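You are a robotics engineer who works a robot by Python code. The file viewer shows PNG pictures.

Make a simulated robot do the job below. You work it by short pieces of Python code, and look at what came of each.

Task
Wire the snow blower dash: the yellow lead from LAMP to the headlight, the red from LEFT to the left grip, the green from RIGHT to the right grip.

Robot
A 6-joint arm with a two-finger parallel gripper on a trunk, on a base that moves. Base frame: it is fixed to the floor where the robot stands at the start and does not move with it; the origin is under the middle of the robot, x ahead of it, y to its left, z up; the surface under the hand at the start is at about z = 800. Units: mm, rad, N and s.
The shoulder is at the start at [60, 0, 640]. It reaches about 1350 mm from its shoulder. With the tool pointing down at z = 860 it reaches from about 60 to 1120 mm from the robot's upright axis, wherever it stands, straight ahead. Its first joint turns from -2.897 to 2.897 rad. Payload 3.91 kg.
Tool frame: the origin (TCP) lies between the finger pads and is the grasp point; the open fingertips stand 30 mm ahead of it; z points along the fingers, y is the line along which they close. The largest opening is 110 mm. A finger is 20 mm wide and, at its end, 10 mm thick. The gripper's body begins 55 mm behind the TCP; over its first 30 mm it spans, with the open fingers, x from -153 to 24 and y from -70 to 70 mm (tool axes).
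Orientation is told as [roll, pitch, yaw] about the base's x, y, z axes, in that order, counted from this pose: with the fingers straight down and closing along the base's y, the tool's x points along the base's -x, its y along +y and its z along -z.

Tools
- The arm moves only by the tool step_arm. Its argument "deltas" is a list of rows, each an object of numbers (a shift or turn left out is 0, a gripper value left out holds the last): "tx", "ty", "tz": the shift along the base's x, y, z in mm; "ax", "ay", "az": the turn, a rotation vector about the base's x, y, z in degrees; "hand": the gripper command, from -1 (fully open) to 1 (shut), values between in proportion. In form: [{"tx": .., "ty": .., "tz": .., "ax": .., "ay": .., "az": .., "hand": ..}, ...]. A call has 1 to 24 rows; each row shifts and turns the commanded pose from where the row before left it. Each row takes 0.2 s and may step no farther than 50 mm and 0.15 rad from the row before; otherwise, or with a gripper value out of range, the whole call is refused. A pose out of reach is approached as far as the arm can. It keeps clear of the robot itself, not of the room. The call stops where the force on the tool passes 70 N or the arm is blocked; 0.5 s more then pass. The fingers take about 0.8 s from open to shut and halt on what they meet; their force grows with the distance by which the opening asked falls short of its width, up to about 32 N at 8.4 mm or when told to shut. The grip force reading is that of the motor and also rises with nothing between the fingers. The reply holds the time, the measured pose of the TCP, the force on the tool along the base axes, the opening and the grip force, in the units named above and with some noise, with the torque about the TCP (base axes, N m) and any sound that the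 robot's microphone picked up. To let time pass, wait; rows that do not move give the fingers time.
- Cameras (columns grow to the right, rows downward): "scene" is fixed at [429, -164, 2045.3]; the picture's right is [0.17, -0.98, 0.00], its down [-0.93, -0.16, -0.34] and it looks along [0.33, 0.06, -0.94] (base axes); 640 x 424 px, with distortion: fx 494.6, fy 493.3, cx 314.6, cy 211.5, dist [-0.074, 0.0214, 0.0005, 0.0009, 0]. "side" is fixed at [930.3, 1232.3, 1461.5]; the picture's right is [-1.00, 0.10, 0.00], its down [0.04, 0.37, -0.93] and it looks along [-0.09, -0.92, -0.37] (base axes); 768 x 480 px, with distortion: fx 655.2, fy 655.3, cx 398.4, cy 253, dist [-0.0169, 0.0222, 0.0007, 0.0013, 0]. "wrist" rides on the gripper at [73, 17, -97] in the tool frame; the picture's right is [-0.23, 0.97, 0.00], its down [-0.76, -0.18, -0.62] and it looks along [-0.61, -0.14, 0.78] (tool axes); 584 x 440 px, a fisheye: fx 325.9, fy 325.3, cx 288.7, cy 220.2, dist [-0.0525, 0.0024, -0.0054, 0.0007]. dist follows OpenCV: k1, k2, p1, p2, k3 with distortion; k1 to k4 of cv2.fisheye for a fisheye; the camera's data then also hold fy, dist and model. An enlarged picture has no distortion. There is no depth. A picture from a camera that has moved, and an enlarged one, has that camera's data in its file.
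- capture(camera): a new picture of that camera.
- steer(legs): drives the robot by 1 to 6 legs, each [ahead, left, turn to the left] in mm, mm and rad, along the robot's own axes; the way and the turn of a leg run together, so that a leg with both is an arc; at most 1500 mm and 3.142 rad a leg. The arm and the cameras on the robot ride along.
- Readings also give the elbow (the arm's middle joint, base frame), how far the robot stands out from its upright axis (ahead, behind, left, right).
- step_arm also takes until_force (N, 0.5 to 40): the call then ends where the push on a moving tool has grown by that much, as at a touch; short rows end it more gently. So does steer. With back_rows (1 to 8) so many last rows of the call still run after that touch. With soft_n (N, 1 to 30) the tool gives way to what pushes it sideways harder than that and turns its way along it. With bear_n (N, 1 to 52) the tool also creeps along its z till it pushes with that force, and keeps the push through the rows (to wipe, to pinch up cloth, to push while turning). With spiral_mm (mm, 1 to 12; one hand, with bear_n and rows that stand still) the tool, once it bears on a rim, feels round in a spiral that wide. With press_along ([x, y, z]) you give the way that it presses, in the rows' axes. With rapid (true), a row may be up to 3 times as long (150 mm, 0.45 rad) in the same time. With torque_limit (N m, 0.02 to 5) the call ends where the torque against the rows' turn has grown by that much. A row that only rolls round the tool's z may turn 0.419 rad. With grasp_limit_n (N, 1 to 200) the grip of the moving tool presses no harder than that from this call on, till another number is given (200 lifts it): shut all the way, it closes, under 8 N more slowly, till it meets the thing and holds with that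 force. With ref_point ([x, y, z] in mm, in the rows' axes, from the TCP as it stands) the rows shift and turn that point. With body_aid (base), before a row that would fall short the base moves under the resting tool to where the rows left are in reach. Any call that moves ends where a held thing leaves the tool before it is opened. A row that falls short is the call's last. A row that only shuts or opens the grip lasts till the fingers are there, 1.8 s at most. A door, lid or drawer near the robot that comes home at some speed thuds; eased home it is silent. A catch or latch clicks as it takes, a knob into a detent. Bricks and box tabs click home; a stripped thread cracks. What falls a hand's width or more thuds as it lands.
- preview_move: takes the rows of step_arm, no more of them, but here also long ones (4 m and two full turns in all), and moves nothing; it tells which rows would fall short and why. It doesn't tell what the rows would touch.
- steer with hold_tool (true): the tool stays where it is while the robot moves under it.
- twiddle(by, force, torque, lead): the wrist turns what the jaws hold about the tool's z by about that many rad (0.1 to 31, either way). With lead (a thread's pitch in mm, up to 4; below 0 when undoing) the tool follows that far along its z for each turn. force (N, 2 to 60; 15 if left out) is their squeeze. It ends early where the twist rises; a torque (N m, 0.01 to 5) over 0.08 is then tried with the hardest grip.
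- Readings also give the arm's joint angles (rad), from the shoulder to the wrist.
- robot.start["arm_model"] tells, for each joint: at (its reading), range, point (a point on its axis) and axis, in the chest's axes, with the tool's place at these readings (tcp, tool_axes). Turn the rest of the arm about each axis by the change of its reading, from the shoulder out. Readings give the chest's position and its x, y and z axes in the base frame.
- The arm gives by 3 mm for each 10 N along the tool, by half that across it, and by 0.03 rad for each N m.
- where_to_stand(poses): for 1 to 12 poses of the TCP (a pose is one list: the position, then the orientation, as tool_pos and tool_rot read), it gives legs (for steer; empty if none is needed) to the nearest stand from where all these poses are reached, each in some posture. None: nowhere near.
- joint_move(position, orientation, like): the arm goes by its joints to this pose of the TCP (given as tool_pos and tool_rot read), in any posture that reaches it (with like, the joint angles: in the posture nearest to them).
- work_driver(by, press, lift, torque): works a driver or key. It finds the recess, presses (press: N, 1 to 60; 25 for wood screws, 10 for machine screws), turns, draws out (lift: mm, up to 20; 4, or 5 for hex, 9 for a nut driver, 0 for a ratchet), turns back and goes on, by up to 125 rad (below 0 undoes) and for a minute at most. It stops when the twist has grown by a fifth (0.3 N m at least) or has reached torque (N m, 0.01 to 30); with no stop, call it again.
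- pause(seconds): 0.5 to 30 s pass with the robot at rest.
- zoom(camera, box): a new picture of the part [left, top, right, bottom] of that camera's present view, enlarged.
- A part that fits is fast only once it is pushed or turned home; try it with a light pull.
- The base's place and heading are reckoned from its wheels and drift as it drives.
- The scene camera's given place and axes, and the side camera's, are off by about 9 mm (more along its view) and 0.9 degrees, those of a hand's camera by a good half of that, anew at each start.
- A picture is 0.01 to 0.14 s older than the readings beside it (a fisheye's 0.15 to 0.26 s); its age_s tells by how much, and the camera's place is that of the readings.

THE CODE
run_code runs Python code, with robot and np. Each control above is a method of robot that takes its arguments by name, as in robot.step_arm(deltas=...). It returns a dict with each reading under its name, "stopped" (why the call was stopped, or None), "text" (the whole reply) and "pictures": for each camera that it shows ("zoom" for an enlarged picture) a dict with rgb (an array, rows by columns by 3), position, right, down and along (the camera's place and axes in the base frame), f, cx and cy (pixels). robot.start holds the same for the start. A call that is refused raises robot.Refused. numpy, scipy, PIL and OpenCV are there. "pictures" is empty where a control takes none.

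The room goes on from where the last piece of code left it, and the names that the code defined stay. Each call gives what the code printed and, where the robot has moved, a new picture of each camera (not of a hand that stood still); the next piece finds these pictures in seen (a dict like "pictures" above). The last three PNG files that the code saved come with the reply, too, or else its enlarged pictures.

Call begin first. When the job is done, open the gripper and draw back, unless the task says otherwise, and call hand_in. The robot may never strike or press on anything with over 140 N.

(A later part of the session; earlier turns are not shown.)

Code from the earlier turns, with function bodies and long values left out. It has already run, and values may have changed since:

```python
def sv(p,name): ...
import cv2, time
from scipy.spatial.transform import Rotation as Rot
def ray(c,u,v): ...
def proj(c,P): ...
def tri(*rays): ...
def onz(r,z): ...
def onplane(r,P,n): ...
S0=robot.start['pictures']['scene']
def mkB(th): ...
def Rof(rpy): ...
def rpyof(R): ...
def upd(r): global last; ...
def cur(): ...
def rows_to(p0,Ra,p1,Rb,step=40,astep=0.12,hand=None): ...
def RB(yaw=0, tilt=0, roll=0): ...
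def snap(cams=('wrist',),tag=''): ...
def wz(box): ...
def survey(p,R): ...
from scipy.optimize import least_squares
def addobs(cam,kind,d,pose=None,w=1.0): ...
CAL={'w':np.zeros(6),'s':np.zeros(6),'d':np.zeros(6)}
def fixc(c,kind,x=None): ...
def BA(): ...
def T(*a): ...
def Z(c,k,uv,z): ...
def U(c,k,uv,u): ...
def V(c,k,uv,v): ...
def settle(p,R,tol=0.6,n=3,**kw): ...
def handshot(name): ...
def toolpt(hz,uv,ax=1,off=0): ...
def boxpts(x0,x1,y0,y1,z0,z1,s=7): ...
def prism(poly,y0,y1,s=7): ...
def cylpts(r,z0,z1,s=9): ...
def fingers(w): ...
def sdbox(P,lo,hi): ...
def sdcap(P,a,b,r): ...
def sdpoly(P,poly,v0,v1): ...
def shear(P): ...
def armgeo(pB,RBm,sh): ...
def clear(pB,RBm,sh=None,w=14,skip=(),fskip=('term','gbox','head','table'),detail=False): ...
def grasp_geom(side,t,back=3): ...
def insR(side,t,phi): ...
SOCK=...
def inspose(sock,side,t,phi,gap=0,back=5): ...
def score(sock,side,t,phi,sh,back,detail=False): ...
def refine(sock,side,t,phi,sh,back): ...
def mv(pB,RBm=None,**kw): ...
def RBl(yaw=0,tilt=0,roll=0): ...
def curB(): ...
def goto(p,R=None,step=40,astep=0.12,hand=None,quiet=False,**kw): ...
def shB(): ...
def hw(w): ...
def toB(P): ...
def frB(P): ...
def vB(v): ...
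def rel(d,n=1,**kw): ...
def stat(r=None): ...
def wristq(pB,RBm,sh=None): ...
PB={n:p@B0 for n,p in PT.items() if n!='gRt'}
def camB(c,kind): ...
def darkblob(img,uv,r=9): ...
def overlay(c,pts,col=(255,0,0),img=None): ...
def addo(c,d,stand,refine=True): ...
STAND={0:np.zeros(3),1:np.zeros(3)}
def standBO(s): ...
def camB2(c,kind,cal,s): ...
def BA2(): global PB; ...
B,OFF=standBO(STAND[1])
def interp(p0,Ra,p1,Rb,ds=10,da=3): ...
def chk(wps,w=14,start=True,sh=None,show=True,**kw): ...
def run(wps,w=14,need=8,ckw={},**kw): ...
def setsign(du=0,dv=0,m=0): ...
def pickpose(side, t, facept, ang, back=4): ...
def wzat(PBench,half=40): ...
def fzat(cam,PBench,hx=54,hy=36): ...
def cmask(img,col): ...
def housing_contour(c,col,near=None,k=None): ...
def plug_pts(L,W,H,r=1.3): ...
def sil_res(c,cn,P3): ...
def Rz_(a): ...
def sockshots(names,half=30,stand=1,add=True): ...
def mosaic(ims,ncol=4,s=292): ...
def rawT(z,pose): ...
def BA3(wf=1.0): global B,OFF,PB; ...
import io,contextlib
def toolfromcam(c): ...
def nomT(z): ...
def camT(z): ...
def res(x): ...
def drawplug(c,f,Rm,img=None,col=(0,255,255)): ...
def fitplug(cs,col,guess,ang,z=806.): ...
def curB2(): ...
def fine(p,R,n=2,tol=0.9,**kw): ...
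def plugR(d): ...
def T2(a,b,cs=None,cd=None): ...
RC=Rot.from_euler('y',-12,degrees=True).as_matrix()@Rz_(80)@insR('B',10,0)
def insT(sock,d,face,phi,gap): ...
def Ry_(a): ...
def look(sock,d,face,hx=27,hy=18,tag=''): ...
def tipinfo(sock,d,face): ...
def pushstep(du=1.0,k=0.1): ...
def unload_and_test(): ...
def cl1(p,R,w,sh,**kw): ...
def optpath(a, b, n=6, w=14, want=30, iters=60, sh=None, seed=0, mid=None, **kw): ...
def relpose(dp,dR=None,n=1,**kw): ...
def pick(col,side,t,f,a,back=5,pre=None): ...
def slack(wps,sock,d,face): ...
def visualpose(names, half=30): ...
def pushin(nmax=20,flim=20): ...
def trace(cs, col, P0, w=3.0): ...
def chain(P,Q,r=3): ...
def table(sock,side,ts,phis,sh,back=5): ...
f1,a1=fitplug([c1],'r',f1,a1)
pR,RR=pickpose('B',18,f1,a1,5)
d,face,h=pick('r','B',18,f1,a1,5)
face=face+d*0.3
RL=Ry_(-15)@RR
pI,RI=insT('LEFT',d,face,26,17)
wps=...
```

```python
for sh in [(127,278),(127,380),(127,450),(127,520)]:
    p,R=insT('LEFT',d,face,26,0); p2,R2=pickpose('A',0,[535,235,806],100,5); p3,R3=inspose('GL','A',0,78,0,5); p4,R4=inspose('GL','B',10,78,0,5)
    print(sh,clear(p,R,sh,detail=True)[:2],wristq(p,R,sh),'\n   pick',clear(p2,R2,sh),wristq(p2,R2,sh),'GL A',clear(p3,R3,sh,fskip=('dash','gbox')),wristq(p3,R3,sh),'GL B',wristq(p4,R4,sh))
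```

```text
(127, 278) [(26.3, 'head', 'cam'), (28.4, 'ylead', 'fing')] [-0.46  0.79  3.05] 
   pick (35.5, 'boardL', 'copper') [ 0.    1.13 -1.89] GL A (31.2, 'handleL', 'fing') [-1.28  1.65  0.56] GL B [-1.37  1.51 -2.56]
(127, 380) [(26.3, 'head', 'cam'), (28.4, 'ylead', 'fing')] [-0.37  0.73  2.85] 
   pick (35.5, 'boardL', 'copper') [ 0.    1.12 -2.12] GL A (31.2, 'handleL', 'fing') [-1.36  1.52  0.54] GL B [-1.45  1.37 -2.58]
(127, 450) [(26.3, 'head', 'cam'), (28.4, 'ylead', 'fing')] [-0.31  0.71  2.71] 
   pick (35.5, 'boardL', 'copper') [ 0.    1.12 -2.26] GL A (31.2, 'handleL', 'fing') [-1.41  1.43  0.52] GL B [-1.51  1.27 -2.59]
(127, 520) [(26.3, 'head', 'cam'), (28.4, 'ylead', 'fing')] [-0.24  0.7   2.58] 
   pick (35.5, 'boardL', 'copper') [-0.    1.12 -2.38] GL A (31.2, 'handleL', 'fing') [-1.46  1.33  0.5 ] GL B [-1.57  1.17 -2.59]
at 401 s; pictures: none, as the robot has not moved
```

```python
CURST=STAND[1].copy()
def reregister(cB_before,raw_after,zpl=815):
    global B,OFF,CURST
    g0=cv2.cvtColor(cB_before['rgb'],cv2.COLOR_RGB2GRAY); g1=cv2.cvtColor(raw_after['rgb'],cv2.COLOR_RGB2GRAY)
    p0=cv2.goodFeaturesToTrack(g0,300,0.02,6); p1,st,err=cv2.calcOpticalFlowPyrLK(g0,g1,p0,None,winSize=(17,17),maxLevel=3)
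    P=[];uv=[]
    for a,b,s in zip(p0[:,0],p1[:,0],st[:,0]):
        o,dd=ray(cB_before,*a)
        if not s or dd[2]>-0.4: continue
        Q=onz((o,dd),zpl); t=(Q-cB_before['position'])
        if Q[0]<420 or Q[0]>1010 or a[1]>245 or (195<a[0]<335 and a[1]>115): continue
        P.append(Q);uv.append(b)
    P=np.array(P);uv=np.array(uv)
    f=lambda s:(proj(camB2(raw_after,'w',CAL['w'],s),P)-uv).ravel()
    s=least_squares(f,CURST,loss='cauchy',f_scale=0.3); print('n',len(P),'stand',CURST,'->',s.x,'med res',np.median(np.abs(s.fun)))
    CURST=s.x; B,OFF=standBO(CURST)
cb=camB(robot.capture(camera='wrist')['pictures']['wrist'],'w')
r=upd(robot.steer(legs=[[0,130,0]],hold_tool=True)); print(r['text'])
upd(robot.pause(seconds=1.0))
ra=robot.capture(camera='wrist')['pictures']['wrist']; reregister(cb,ra); print(shB()); stat()
z=wz([330,60,500,230]); sv(overlay(camB(z,'w'),{n:PB[n] for n in('bLi','bLo','GL','LEFT','LAMP','RIGHT','gLt')}),'a.png')
```

```text
time_s: 405.8
tool_pos: [605.0, 167.8, 1300.0]
tool_rot: [0.206, 0.202, -1.967]
contact_force: [-0.5, 0.7, 0.3]
wrist_torque: [0.01, 0.0, 0.01]
gripper_width: 11.8
grip_force: 32.0
joint angles: [0.365, -0.223, 0.0, 1.365, 0.244, 1.827, 1.461]
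elbow: [155.6, 424.7, 1231.3]
robot x, y, heading: [166.7, 388.5, -0.243]
stands out: [521.0, 305.0, 305.0, 305.0]
chest position: [227.4, 373.0, 638.8]
chest axes: [[0.9707, -0.2405, -0.0017], [0.2405, 0.9707, 0.0002], [0.0016, -0.0006, 1.0]]
n 69 stand [4.45 6.48 0.18] -> [ 3.4  10.75  0.3 ] med res 0.26127098670616533
[126.79 410.42]
t 406.8 B [ 543.71  305.81 1300.  ] rot [  11.92   11.57 -112.7 ] F(B) [ 0.36 -0.19 -0.35] w 11.8 g 32.2 q [ 0.36 -0.22  1.36  0.24  1.83  1.46] stop None
at 407 s; pictures: scene, wrist, side, a.png
```

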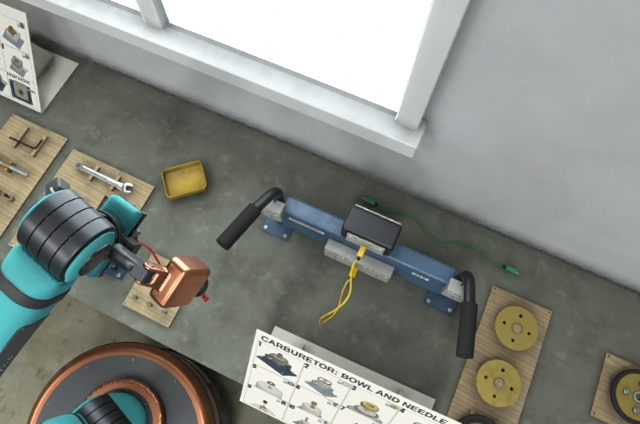

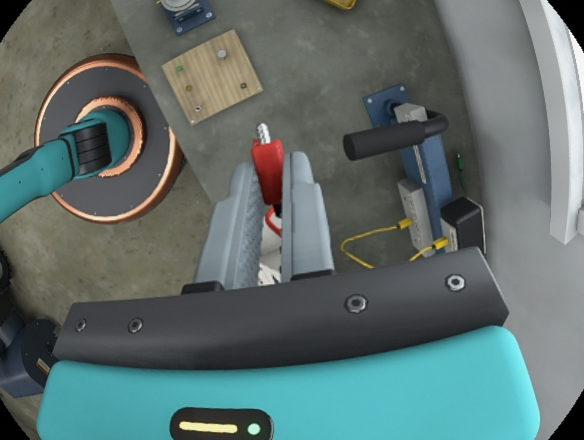

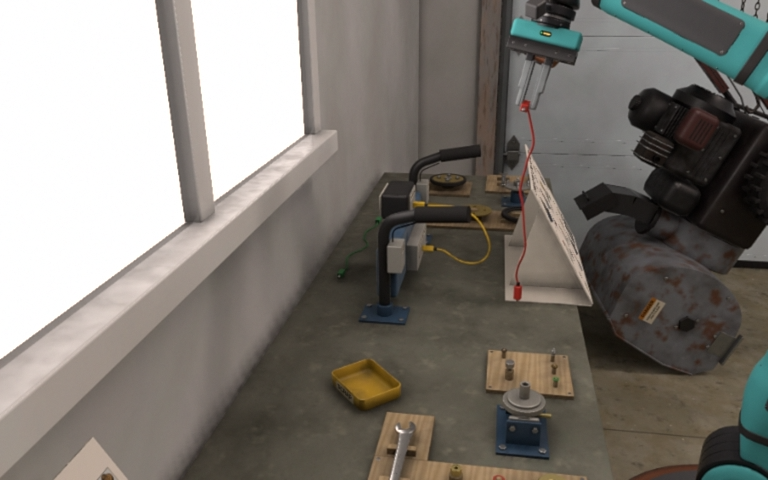

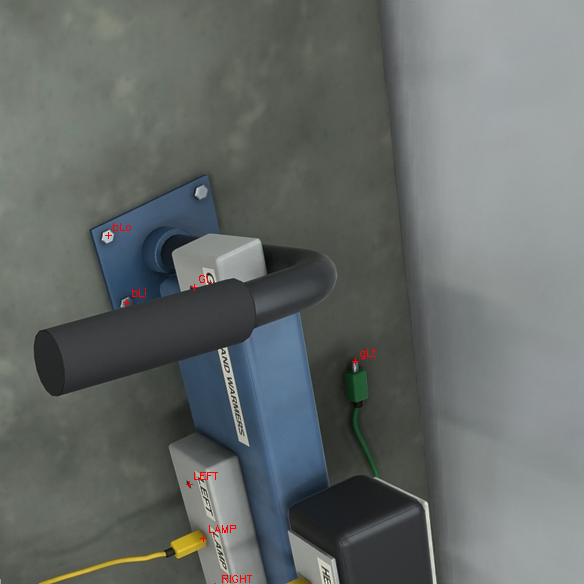

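```python
upd(robot.pause(seconds=3))
wps=[([535,300,1238],RC),([565,240,1190],Ry_(-8)@Rz_(65)@insR('B',10,0)),([645,140,1130],Rz_(42)@insR('B',10,5)),([728,55,1065],Rz_(16)@insR('B',10,18)),(pI+[8,3,100],RI)]
run(wps,w=13,need=20,step=10)
upd(robot.pause(seconds=1))
sv(camB(robot.zoom(camera='side',box=[350,130,600,370])['pictures']['zoom'],'d'),'a.png')
```

```text
seg 0 min (177.3, 'handleL', 'fing') at 1.00 q4 [0.25 0.25] q5 1.72 1.82 q6 [1.46 1.4 ] 
seg 1 min (112.8, 'handleL', 'fing') at 1.00 q4 [0.25 0.24] q5 1.66 1.72 q6 [1.4  1.56] 
seg 2 min (68.4, 'handleL', 'fing') at 0.80 q4 [0.24 0.14] q5 1.53 1.66 q6 [1.56 1.87] 
seg 3 min (45.4, 'sign', 'copper') at 1.00 q4 [ 0.14 -0.1 ] q5 1.19 1.53 q6 [1.87 2.35] 
seg 4 min (32.5, 'sign', 'copper') at 0.38 q4 [-0.1  -0.29] q5 0.89 1.19 q6 [2.35 2.71] 
t 423.7 B [729.19  39.63 991.  ] rot [ 26.87  16.1  173.72] F(B) [ 0.34 -0.12  0.4 ] w 11.8 g 31.6 q [ 0.5   0.03  1.74 -0.28  0.89  2.7 ] stop None
at 425 s; pictures: scene, wrist, side, a.png
```

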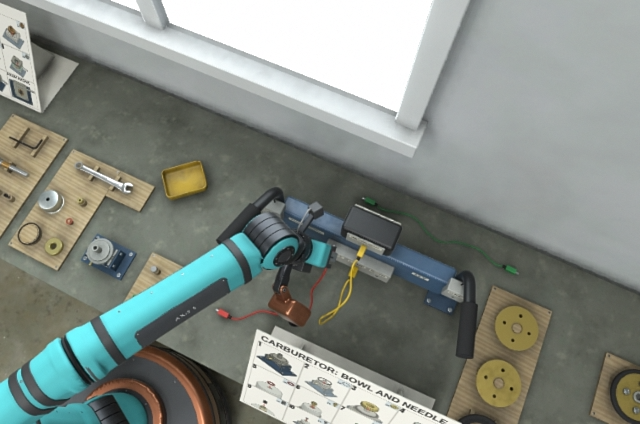

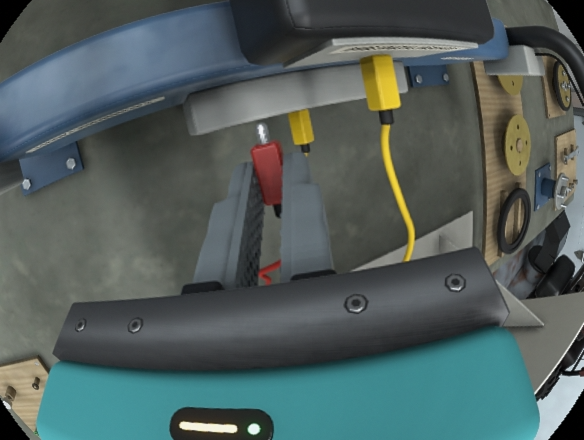

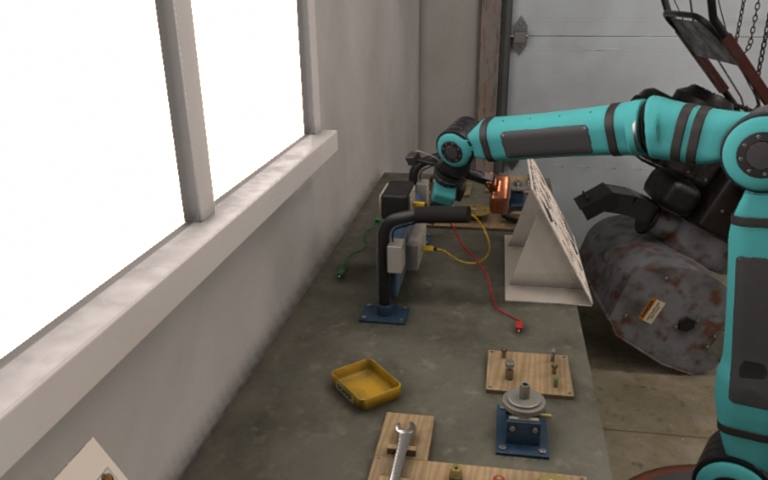

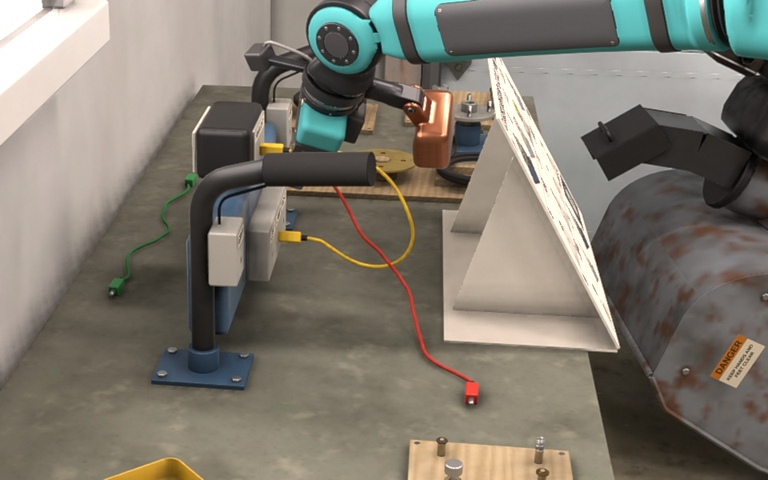

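```python
sock='LEFT'
run([(pI+[2,2,50],RI),(pI,RI)],w=13,need=15,step=10,until_force=4)
fine(pI,RI)
cS,cD,h=look(sock,d,face)
```

```text
seg 0 min (37.7, 'ylead', 'fing') at 0.00 q4 [-0.29 -0.31] q5 0.8 0.89 q6 [2.71 2.74] 
seg 1 min (28.2, 'head', 'cam') at 1.00 q4 [-0.31 -0.34] q5 0.71 0.8 q6 [2.74 2.77] 
t 431.1 B [723.42  31.54 890.5 ] rot [ 27.1   16.04 173.43] F(B) [ 0.77  0.2  -0.7 ] w 11.8 g 32.5 q [ 0.51  0.06  1.89 -0.34  0.71  2.77] stop None
fine err [0.14 0.85 0.25] [-0.05  0.02 -0.18]
tip-sock [-7.3   0.73  0.24] axis [ 1. -0. -0.]
at 433 s; pictures: scene, wrist, side, a.png, b.png, c.png
```

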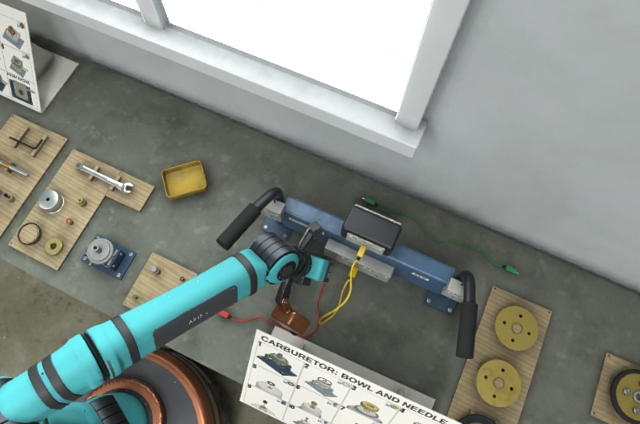

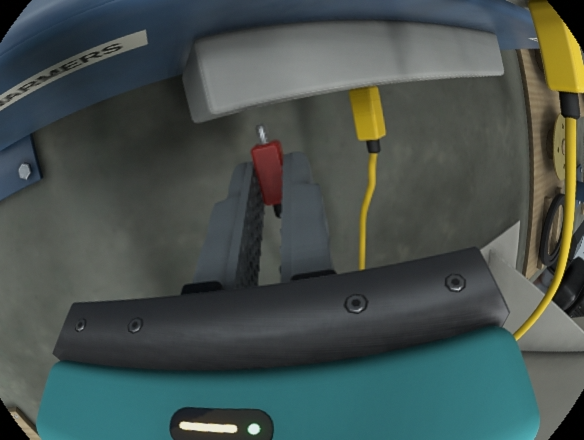

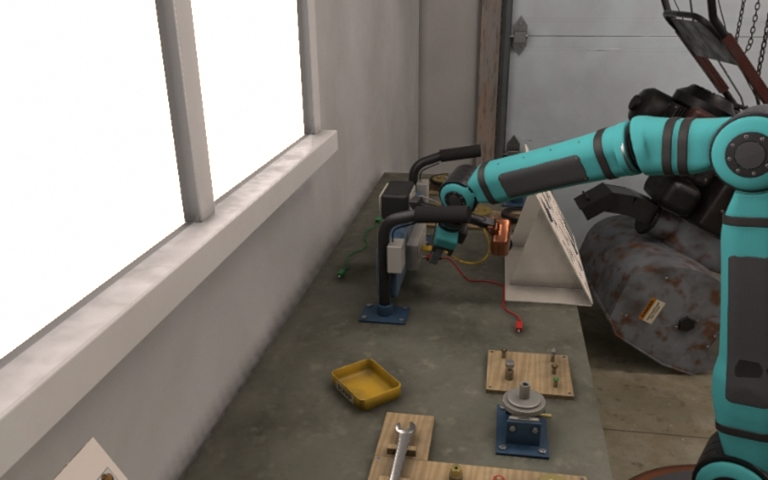

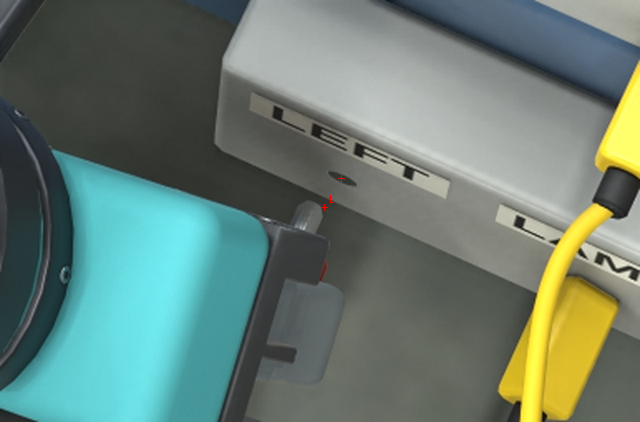

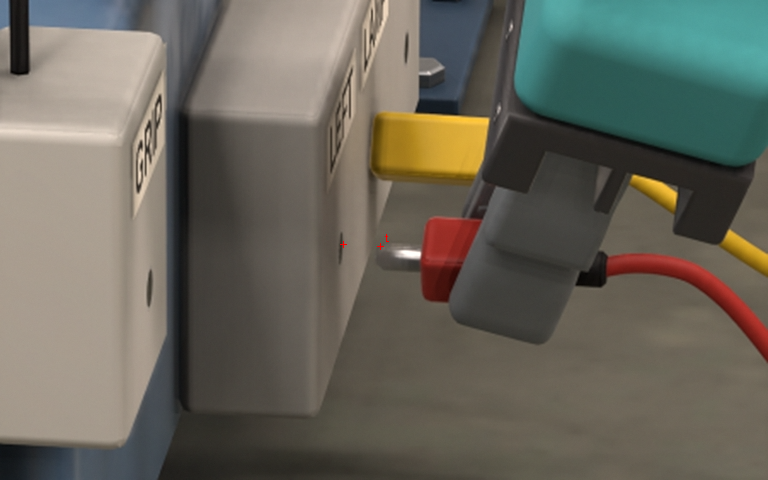

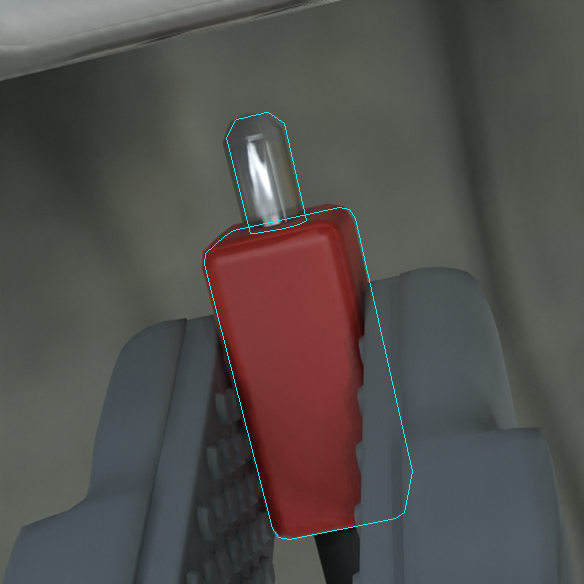

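```python
def diff2(cS,cD,sS,tS,sD,tD):
    a=tri(ray(cS,*sS),ray(cD,*sD))[0]; b=tri(ray(cS,*tS),ray(cD,*tD))[0]; print('tip-sock',b-a); return b-a
e=diff2(cS,cD,(342,178),(313,204),(340,248),(377,256))
rel([-e[0]-3,-e[1],-e[2]],2); upd(robot.pause(seconds=0.6))
cS,cD,h=look(sock,d,face)
```

```text
tip-sock [-7.65  3.17  0.01]
tip-sock [-3.19 -2.04  0.18] axis [ 1. -0. -0.]
at 434 s; pictures: scene, wrist, side, a.png, b.png, c.png
```

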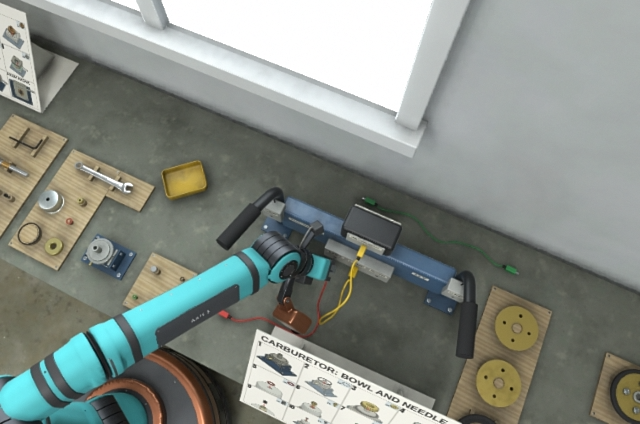

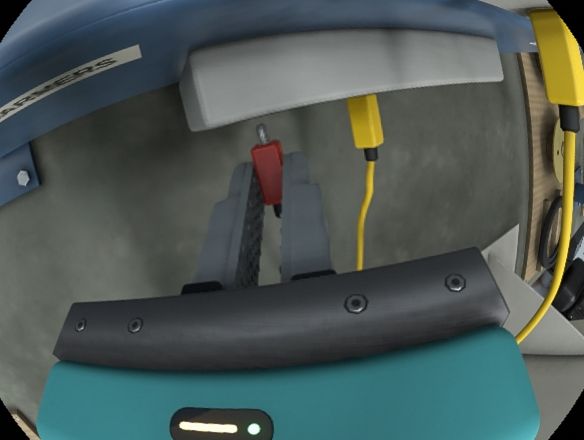

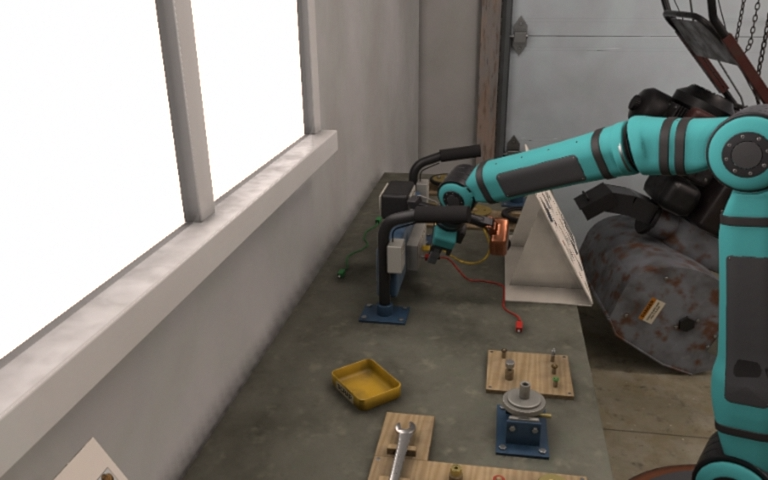

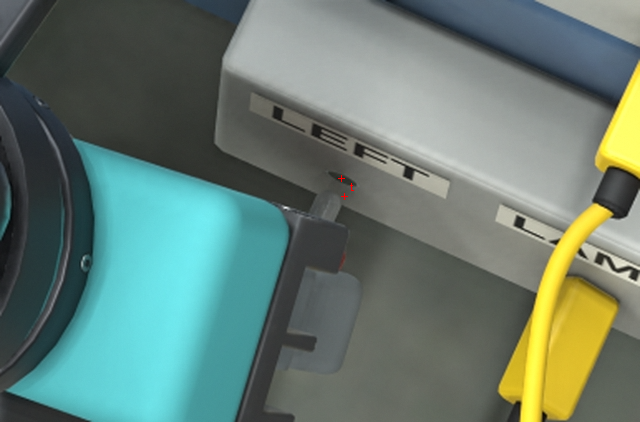

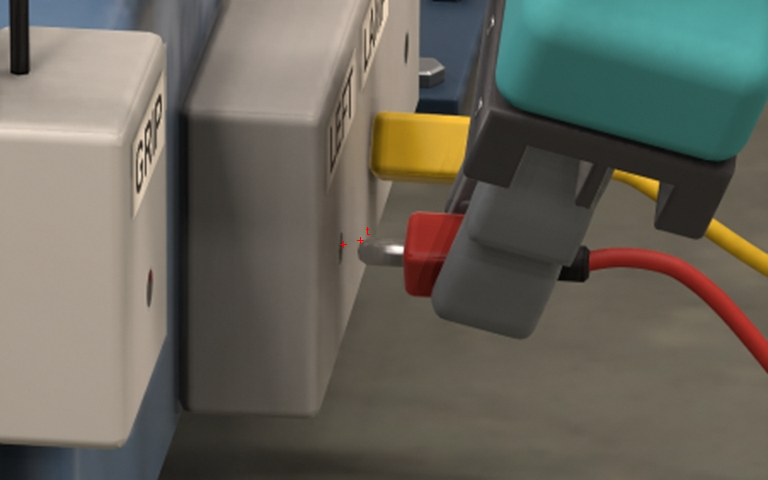

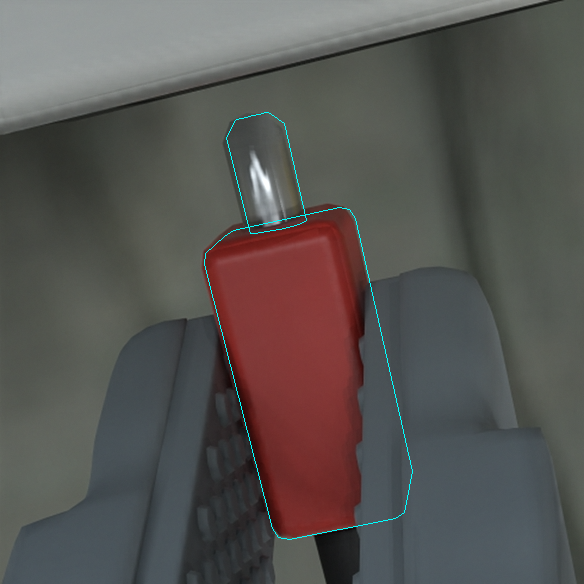

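```python
e=diff2(cS,cD,(342,178),(333,193),(340,248),(359,250))
rel([1,-e[1],-e[2]],1)
r=rel([5,0,0],5,until_force=4); upd(robot.pause(seconds=0.5)); tipinfo(sock,d,face)
ok=pushin()
sv(fzat('side',SOCK[sock]-[10,0,0],27,18),'a.png')
```

```text
tip-sock [-3.75  0.38 -0.06]
face-sock [-7.32 -1.6   1.01] F [-2.45 -0.86 -1.57] T [-0.02  0.1  -0.04] []
face-sock [-6.52 -1.51  0.98] F [-3.8  -1.81 -1.69] T [-0.03  0.14 -0.07] []
face-sock [-7.13 -3.25  1.59] F [-4.28 -1.69 -1.66] T [-0.03  0.14 -0.13] []
face-sock [-6.35 -0.2   0.34] F [-5.3  -3.19 -1.59] T [-0.05  0.18 -0.15] []
face-sock [-3.75 -1.71  1.  ] F [-7.79 -1.2  -2.26] T [-0.01  0.23 -0.1 ] []
face-sock [-3.75 -1.71  1.  ] F [-7.9  -0.52 -1.85] T [ 0.03  0.25 -0.11] []
face-sock [-5.16 -1.73  1.47] F [-10.13  -2.    -0.55] T [-0.02  0.25 -0.17] []
face-sock [-1.6  -2.22  0.19] F [-9.55 -0.32 -0.15] T [ 0.02  0.19 -0.09] []
face-sock [-1.1  -2.19  0.19] F [-9.02 -0.02 -0.33] T [ 0.01  0.25 -0.1 ] []
face-sock [-1.45 -2.8   0.89] F [-9.07 -0.59 -0.24] T [-0.04  0.22 -0.14] ['heard: snap']
face-sock [ 0.16 -1.46  0.89] F [-9.19 -0.24 -0.99] T [-0.    0.17 -0.14] []
face-sock [ 0.61 -1.4   0.92] F [-14.48   1.43  -0.53] T [ 0.05  0.34 -0.11] []
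face-sock [ 0.32 -2.42  0.7 ] F [-17.71   1.65  -0.66] T [ 0.05  0.35 -0.17] []
snap True
at 448 s; pictures: scene, wrist, side, a.png
```

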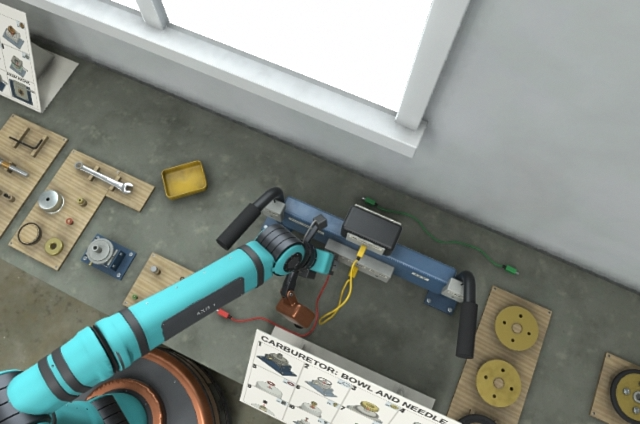

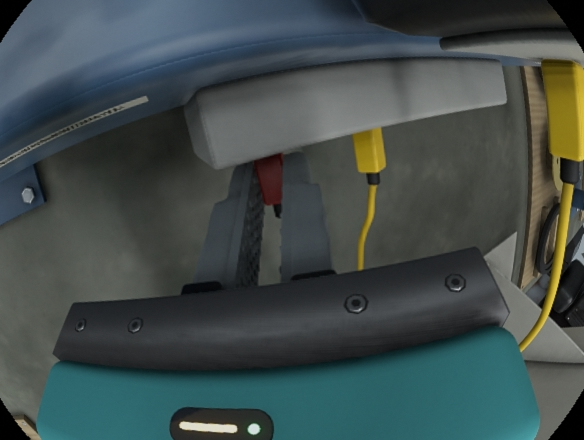

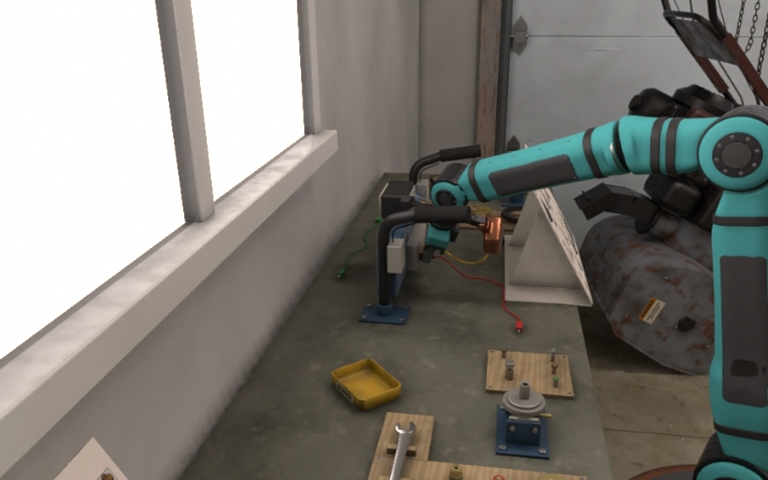

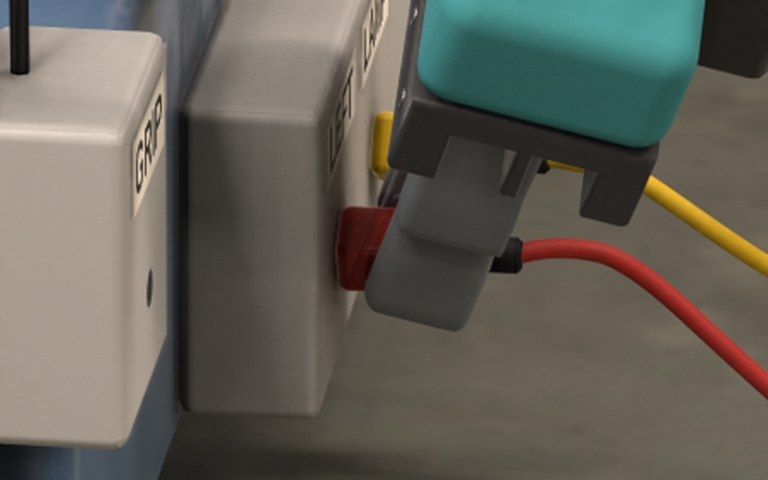

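```python
with contextlib.redirect_stdout(io.StringIO()) as fo: unload_and_test()
print('\n'.join(fo.getvalue().split('\n')[-7:]))
upd(robot.step_arm(deltas=[dict(hand=hw(16)),dict(hand=hw(22)),dict(hand=hw(28))])); upd(robot.pause(seconds=0.6)); stat()
p,R=curB()
run([(p-R[:,2]*20,R),(pI+[6,6,60],RI),(pI+[12,3,110],RI)],w=28,need=12,step=10,until_force=5)
run([(pI+[12,3,240],RI),([680,100,1170],RBl(-100,0)),([700,150,1170],RBl(-20,0))],w=34,hand=hw(34),step=25,need=20)
g=onz(ray(camB(S0,'s'),225,315),806)
cs=[fzat('scene',g,27,18)]
f2,a2=fitplug(cs,'r',g+[0,13,0],80)
sv(drawplug(cs[0],f2,Rz_(a2)),'a.png'); sv(fzat('side',SOCK['LEFT']-[15,0,0],27,18),'b.png')
for side in 'AB':
    for t in (0,10,20):
        p,R=pickpose(side,t,f2,a2,5); pi,Ri=inspose('GL',side,t,78,0,5)
        print(side,t,clear(p,R,shB(),w=30,detail=True)[:3],wristq(p,R),'| ins',clear(pi,Ri,shB(),w=30,detail=True,fskip=('dash','gbox'))[:2],wristq(pi,Ri))
```

```text
face-sock [ 0.33 -2.45  0.69] F [ 1.45  1.25 -1.52] T [0.07 0.02 0.02] []
face-sock [ 0.28 -2.48  0.61] F [ 3.41 -0.85  1.32] T [-0.05 -0.08  0.01] []
face-sock [ 0.28 -2.42  0.59] F [2.32 1.14 1.37] T [-0.05 -0.06  0.06] []
face-sock [ 0.28 -2.42  0.59] F [2.09 0.97 1.96] T [-0.01 -0.12  0.01] []
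face-sock [ 0.27 -2.52  0.65] F [ 2.31  1.58 -0.29] T [-0.01 -0.04  0.04] []
face-sock [ 0.2  -2.43  0.63] F [-0.72  0.57 -0.78] T [ 0.03  0.04 -0.02] []

t 461.4 B [739.33  32.32 893.1 ] rot [ 27.27  15.76 173.89] F(B) [-0.38 -0.2   0.03] w 28.0 g 0.0 q [ 0.5   0.08  1.87 -0.35  0.73  2.78] stop None
seg 0 min (19.7, 'ylead', 'fing') at 0.00 q4 [-0.35 -0.34] q5 0.73 0.75 q6 [2.78 2.78] 
seg 1 min (31.8, 'handleL', 'wrist') at 0.00 q4 [-0.34 -0.31] q5 0.75 0.82 q6 [2.78 2.74] 
seg 2 min (29.3, 'ylead', 'fing') at 0.83 q4 [-0.31 -0.29] q5 0.82 0.91 q6 [2.74 2.71] 
t 467.5 B [ 733.34   38.32 1004.4 ] rot [ 27.04  16.1  173.32] F(B) [-0.18  1.09  0.5 ] w 28.0 g 0.0 q [ 0.5   0.03  1.71 -0.29  0.92  2.71] stop None
seg 0 min (28.9, 'ylead', 'fing') at 0.00 q4 [-0.29 -0.25] q5 0.92 1.14 q6 [2.71 2.63] 
seg 1 min (82.0, 'sign', 'copper') at 0.00 q4 [-0.25 -0.  ] q5 1.14 1.76 q6 [2.63 1.23] 
seg 2 min (88.3, 'handleL', 'fing') at 1.00 q4 [0. 0.] q5 1.76 1.76 q6 [ 1.23 -0.08] 
t 474.9 B [ 699.01  150.09 1168.6 ] rot [ -0.11   0.4  -33.98] F(B) [-0.39  0.31  0.1 ] w 33.9 g 0.0 q [ 0.44  0.09  1.29 -0.    1.77 -0.08] stop None
plug [530.95 231.79  87.87] rms 0.29626685547513554
A 0 [(35.5, 'boardL', 'copper'), (42.7, 'sign', 'cam'), (50.5, 'handleL', 'wrist')] [ 0.    1.12 -1.98] | ins [(31.2, 'handleL', 'fing'), (44.7, 'gbox', 'palm')] [-1.38  1.48  0.53]
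A 10 [(29.3, 'sign', 'wrist'), (56.7, 'boardL', 'copper'), (59.5, 'handleL', 'wrist')] [ 0.16  1.2  -2.13] | ins [(31.1, 'handleL', 'fing'), (49.4, 'gbox', 'palm')] [-1.48  1.33  0.56]
A 20 [(-5.8, 'sign', 'wrist'), (74.6, 'table', 'palm'), (77.7, 'boardL', 'copper')] [ 0.31  1.3  -2.25] | ins [(31.2, 'handleL', 'fing'), (54.5, 'gbox', 'palm')] [-1.59  1.17  0.61]
B 0 [(25.7, 'sign', 'copper'), (50.5, 'handleL', 'wrist'), (80.5, 'table', 'copper')] [0.   1.12 1.16] | ins [(31.2, 'handleL', 'fing'), (44.7, 'gbox', 'palm')] [-1.38  1.48 -2.61]
B 10 [(29.3, 'sign', 'wrist'), (59.5, 'handleL', 'wrist'), (60.4, 'table', 'copper')] [0.16 1.2  1.01] | ins [(31.1, 'handleL', 'fing'), (49.4, 'gbox', 'palm')] [-1.48  1.33 -2.58]
B 20 [(-5.8, 'sign', 'wrist'), (38.4, 'table', 'copper'), (69.5, 'ylead', 'copper')] [0.31 1.3  0.9 ] | ins [(31.2, 'handleL', 'fing'), (54.5, 'gbox', 'palm')] [-1.59  1.17 -2.53]
at 475 s; pictures: scene, wrist, side, a.png, b.png
```

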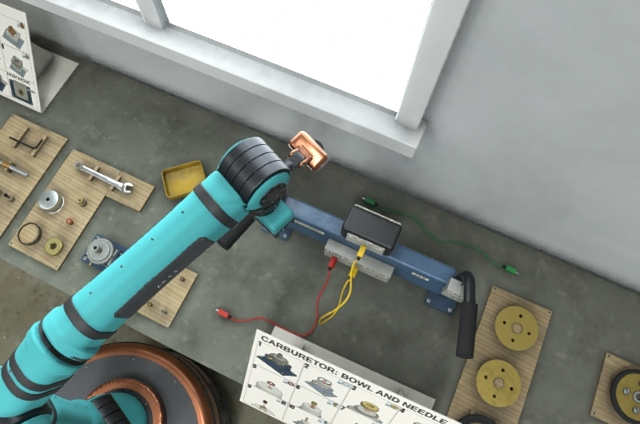

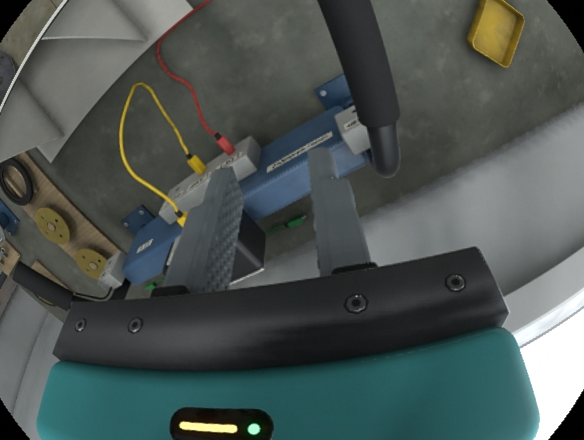

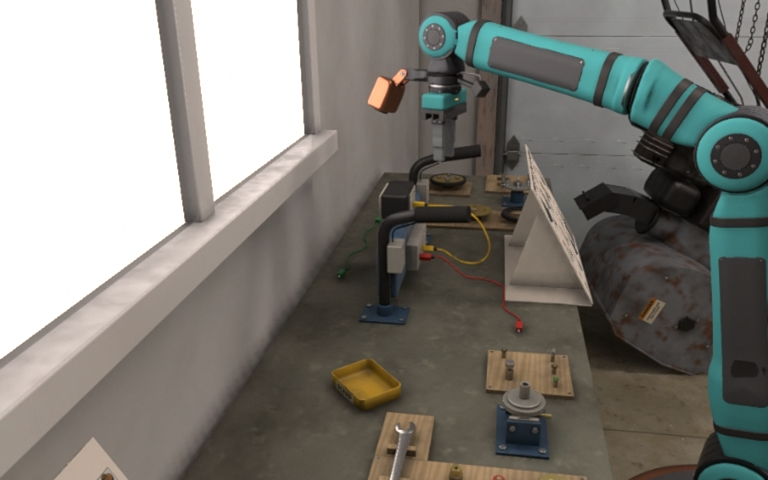

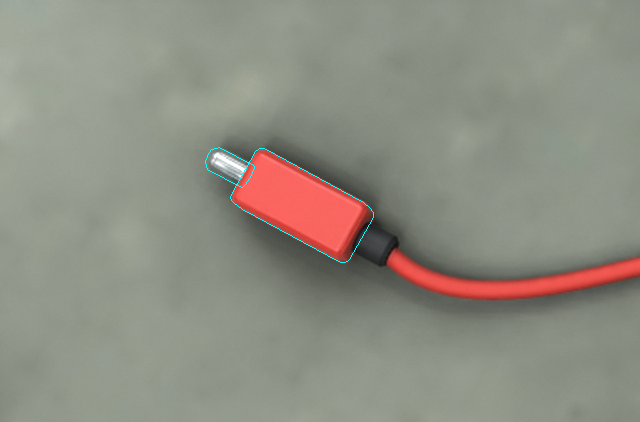

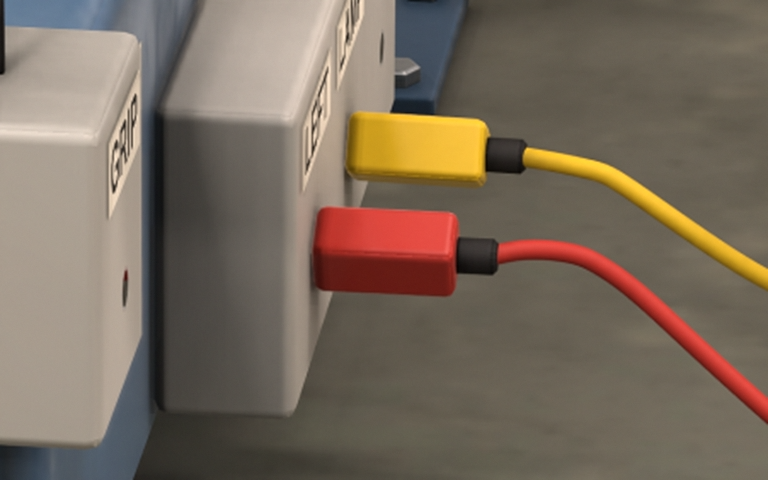

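```python
def restand(data):
    global B,OFF,CURST
    def f(s):
        r=[]
        for z,n,uv,im in data:
            c=camB2(z,'w',CAL['w'],s); r+=list((proj(c,SOCK[n])-uv)*((SOCK[n]-c['position'])@c['along'])/c['f'])
        return np.r_[r,(s[2]-CURST[2])*2]
    s=least_squares(f,CURST,loss='soft_l1',f_scale=0.7); print(CURST,'->',s.x,s.fun); CURST=s.x; B,OFF=standBO(CURST)
data=[]
for p,R,ns in [([680,90,1130],RBl(0,8),['GL','RIGHT']),([690,-150,1130],RBl(0,8),['GR','RIGHT']),([680,120,1150],RBl(20,10),['GL','RIGHT'])]:
    run([(p,R)],w=34,need=25); data+=sockshots(ns)
sv(mosaic([o[3] for o in data],3),'a.png')
restand(data)
```

```text
seg 0 min (86.4, 'handleL', 'fing') at 0.12 q4 [-0.    0.07] q5 1.56 1.77 q6 [-0.09 -0.55] 
t 476.2 B [ 680.48   90.08 1131.5 ] rot [  0.29  -8.25 -14.78] F(B) [-0.39  0.72 -0.7 ] w 33.9 g 0.0 q [ 0.56  0.04  1.41  0.08  1.56 -0.54] stop None
GL err mm [-1.41  0.7 ]
RIGHT err mm [0.43 0.83]
seg 0 min (103.0, 'handleR', 'fing') at 1.00 q4 [0.08 0.1 ] q5 1.56 1.67 q6 [-0.54 -0.79] 
t 478.6 B [ 689.64 -150.21 1129.4 ] rot [ -0.11  -8.31 -14.32] F(B) [ 0.42 -0.41 -0.2 ] w 33.9 g 0.0 q [ 0.82  0.34  1.03  0.1   1.66 -0.8 ] stop None
GR err mm [-0.07  3.6 ]
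RIGHT err mm [-0.58  4.03]
seg 0 min (90.4, 'handleL', 'fing') at 1.00 q4 [0.1  0.13] q5 1.6 1.66 q6 [-0.8  -0.87] 
t 481.1 B [ 680.79  122.17 1153.2 ] rot [-0.29 -9.68  5.5 ] F(B) [-0.08  0.7   0.3 ] w 33.9 g 0.1 q [ 0.53  0.03  1.4   0.13  1.6  -0.86] stop None
GL err mm [-1.92  0.92]
RIGHT err mm [-1.08  1.82]
[ 3.4  10.75  0.3 ] -> [4.93 8.98 0.58] [-0.04  0.39 -0.41  1.43  0.2  -0.68 -0.6  -1.18  0.42 -0.27  0.23  0.69  0.56]
at 482 s; pictures: scene, wrist, side, a.png
```

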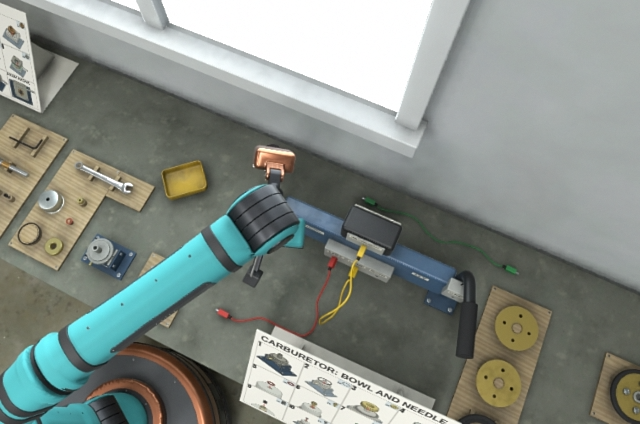

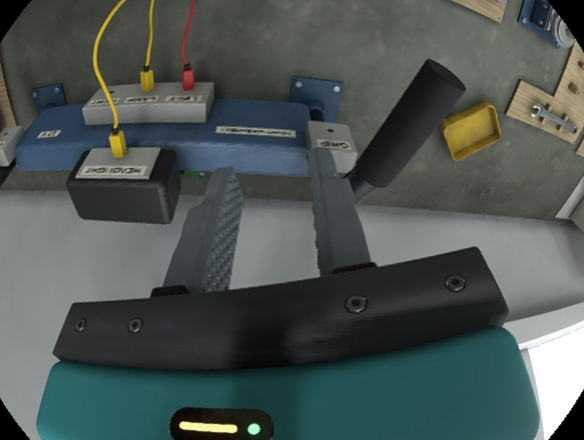

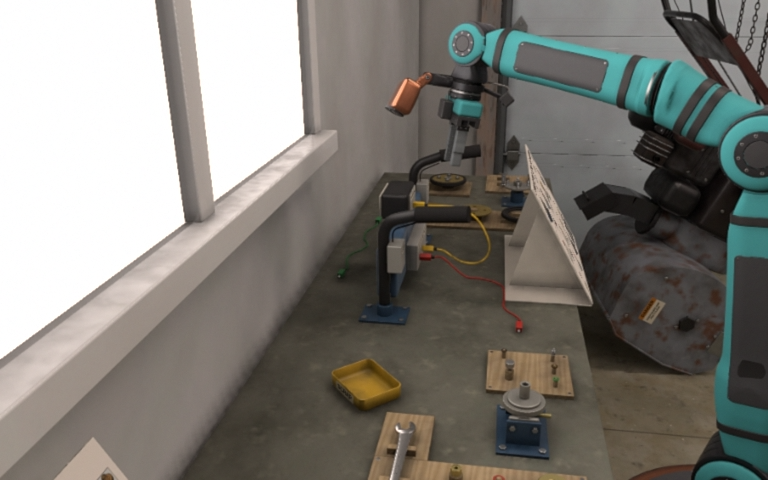

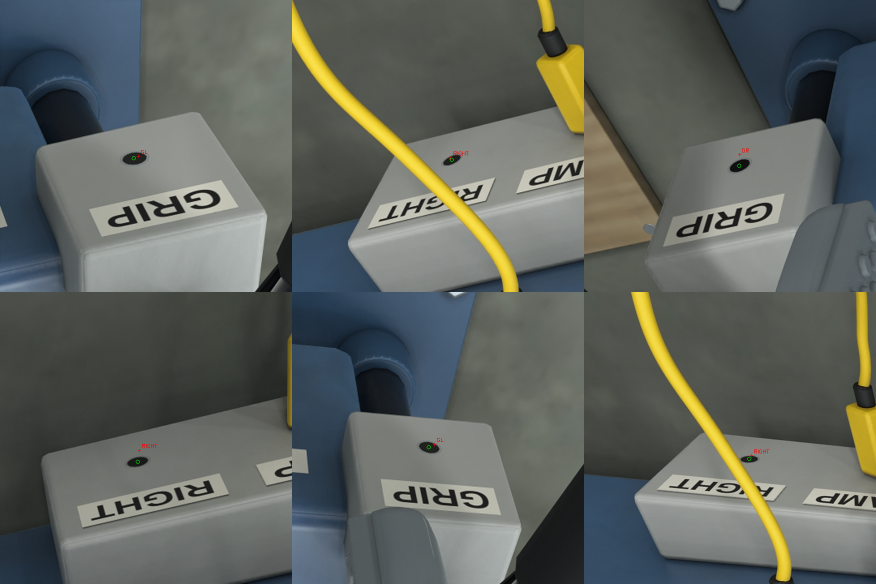

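```python
pP,RP=pickpose('A',5,f2,a2,5)
d,n,face=grasp_geom('A',5,5)
pG,RG=insT('GL',d,face,78,17); print(pG,RG[:,2])
Rh=Rot.from_rotvec(Rot.from_matrix(RG@RP.T).as_rotvec()*0.5).as_matrix()@RP
up=[(pP+[0,5,45],RP),([535,235,905],Rh),([570,240,935],RG),(pG+[-40,10,0],RG),(pG,RG)]
slack(up,'LEFT',d,face)
chk([(pP,RP)]+up,w=13,start=False)
run([([560,220,1150],RBl(70,0)),(pP+[0,15,240],RP),(pP+[0,12,60],RP),(pP+[0,0,18],RP)],w=30,hand=hw(30),step=15,need=20)
```

```text
[741.28 221.75 935.75] [ 0.09 -0.97 -0.21]
span [268, 271, 266, 198, 183]
seg 0 min (24.4, 'sign', 'cam') at 1.00 q4 [0.09 0.08] q5 1.16 1.25 q6 [-2.07 -2.05] 
seg 1 min (24.4, 'sign', 'cam') at 0.00 q4 [ 0.08 -0.68] q5 0.82 1.25 q6 [-2.05 -0.73] 
seg 2 min (47.7, 'boardL', 'palm') at 0.79 q4 [-0.68 -1.41] q5 0.83 1.44 q6 [-0.73  0.57] 
seg 3 min (41.6, 'handleL', 'palm') at 0.86 q4 [-1.41 -1.42] q5 1.41 1.44 q6 [0.57 0.56] 
seg 4 min (33.4, 'dash', 'fing') at 1.00 q4 [-1.42 -1.43] q5 1.4 1.41 q6 [0.56 0.55] 
seg 0 min (71.8, 'handleL', 'fing') at 0.44 q4 [ 0.13 -0.  ] q5 1.6 1.71 q6 [-0.86 -1.64] 
seg 1 min (66.7, 'handleL', 'fing') at 0.56 q4 [0.   0.08] q5 1.61 1.71 q6 [-1.64 -2.  ] 
seg 2 min (26.3, 'sign', 'cam') at 0.63 q4 [0.08 0.08] q5 1.28 1.61 q6 [-2.   -2.03] 
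seg 3 min (26.6, 'sign', 'cam') at 0.20 q4 [0.08 0.08] q5 1.2 1.28 q6 [-2.03 -2.06] 
t 490.4 B [529.84 214.84 850.1 ] rot [ 0.   -4.98 74.14] F(B) [0.58 0.56 0.3 ] w 29.8 g 0.1 q [ 0.5  -0.19  2.17  0.09  1.2  -2.07] stop None
at 490 s; pictures: scene, wrist, side
```

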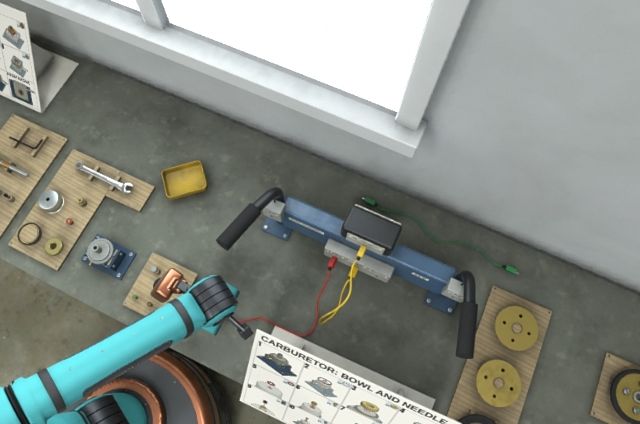

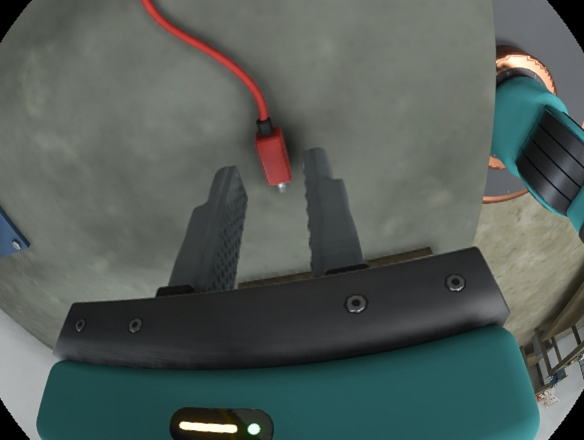

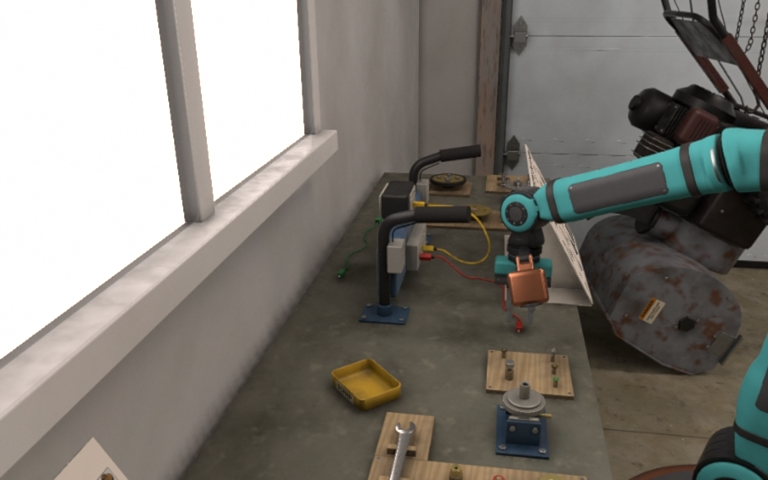

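```python
d,face,h=pick('r','A',5,f2,a2,5.5); print(d,face)
```

```text
plug [529.92 233.82  87.15] rms 0.9163489445952584
clear [(38.0, 'sign', 'cam'), (46.7, 'boardL', 'copper')]
t 494.2 B [531.51 216.4  831.  ] rot [ 0.17 -4.93 72.71] F(B) [ 0.75 -0.12  0.3 ] w 29.8 g 0.0 q [ 0.5  -0.17  2.19  0.09  1.16 -2.05] stop stopped in row 9: the force on the tool changed by as much as was asked; the commanded pose now lies on the row's line, as far along as the tool got
fingertip low [800.14 801.89 800.09 801.83]
t 497.3 B [532.48 214.99 830.6 ] rot [ 0.17 -5.04 72.82] F(B) [-0.07 -0.17  0.22] w 12.0 g 32.1 q [ 0.5  -0.17  2.19  0.09  1.16 -2.05] stop None
[-1.    0.    0.09] [-15.81   0.    26.74]
at 499 s; pictures: scene, wrist, side, a.png
```

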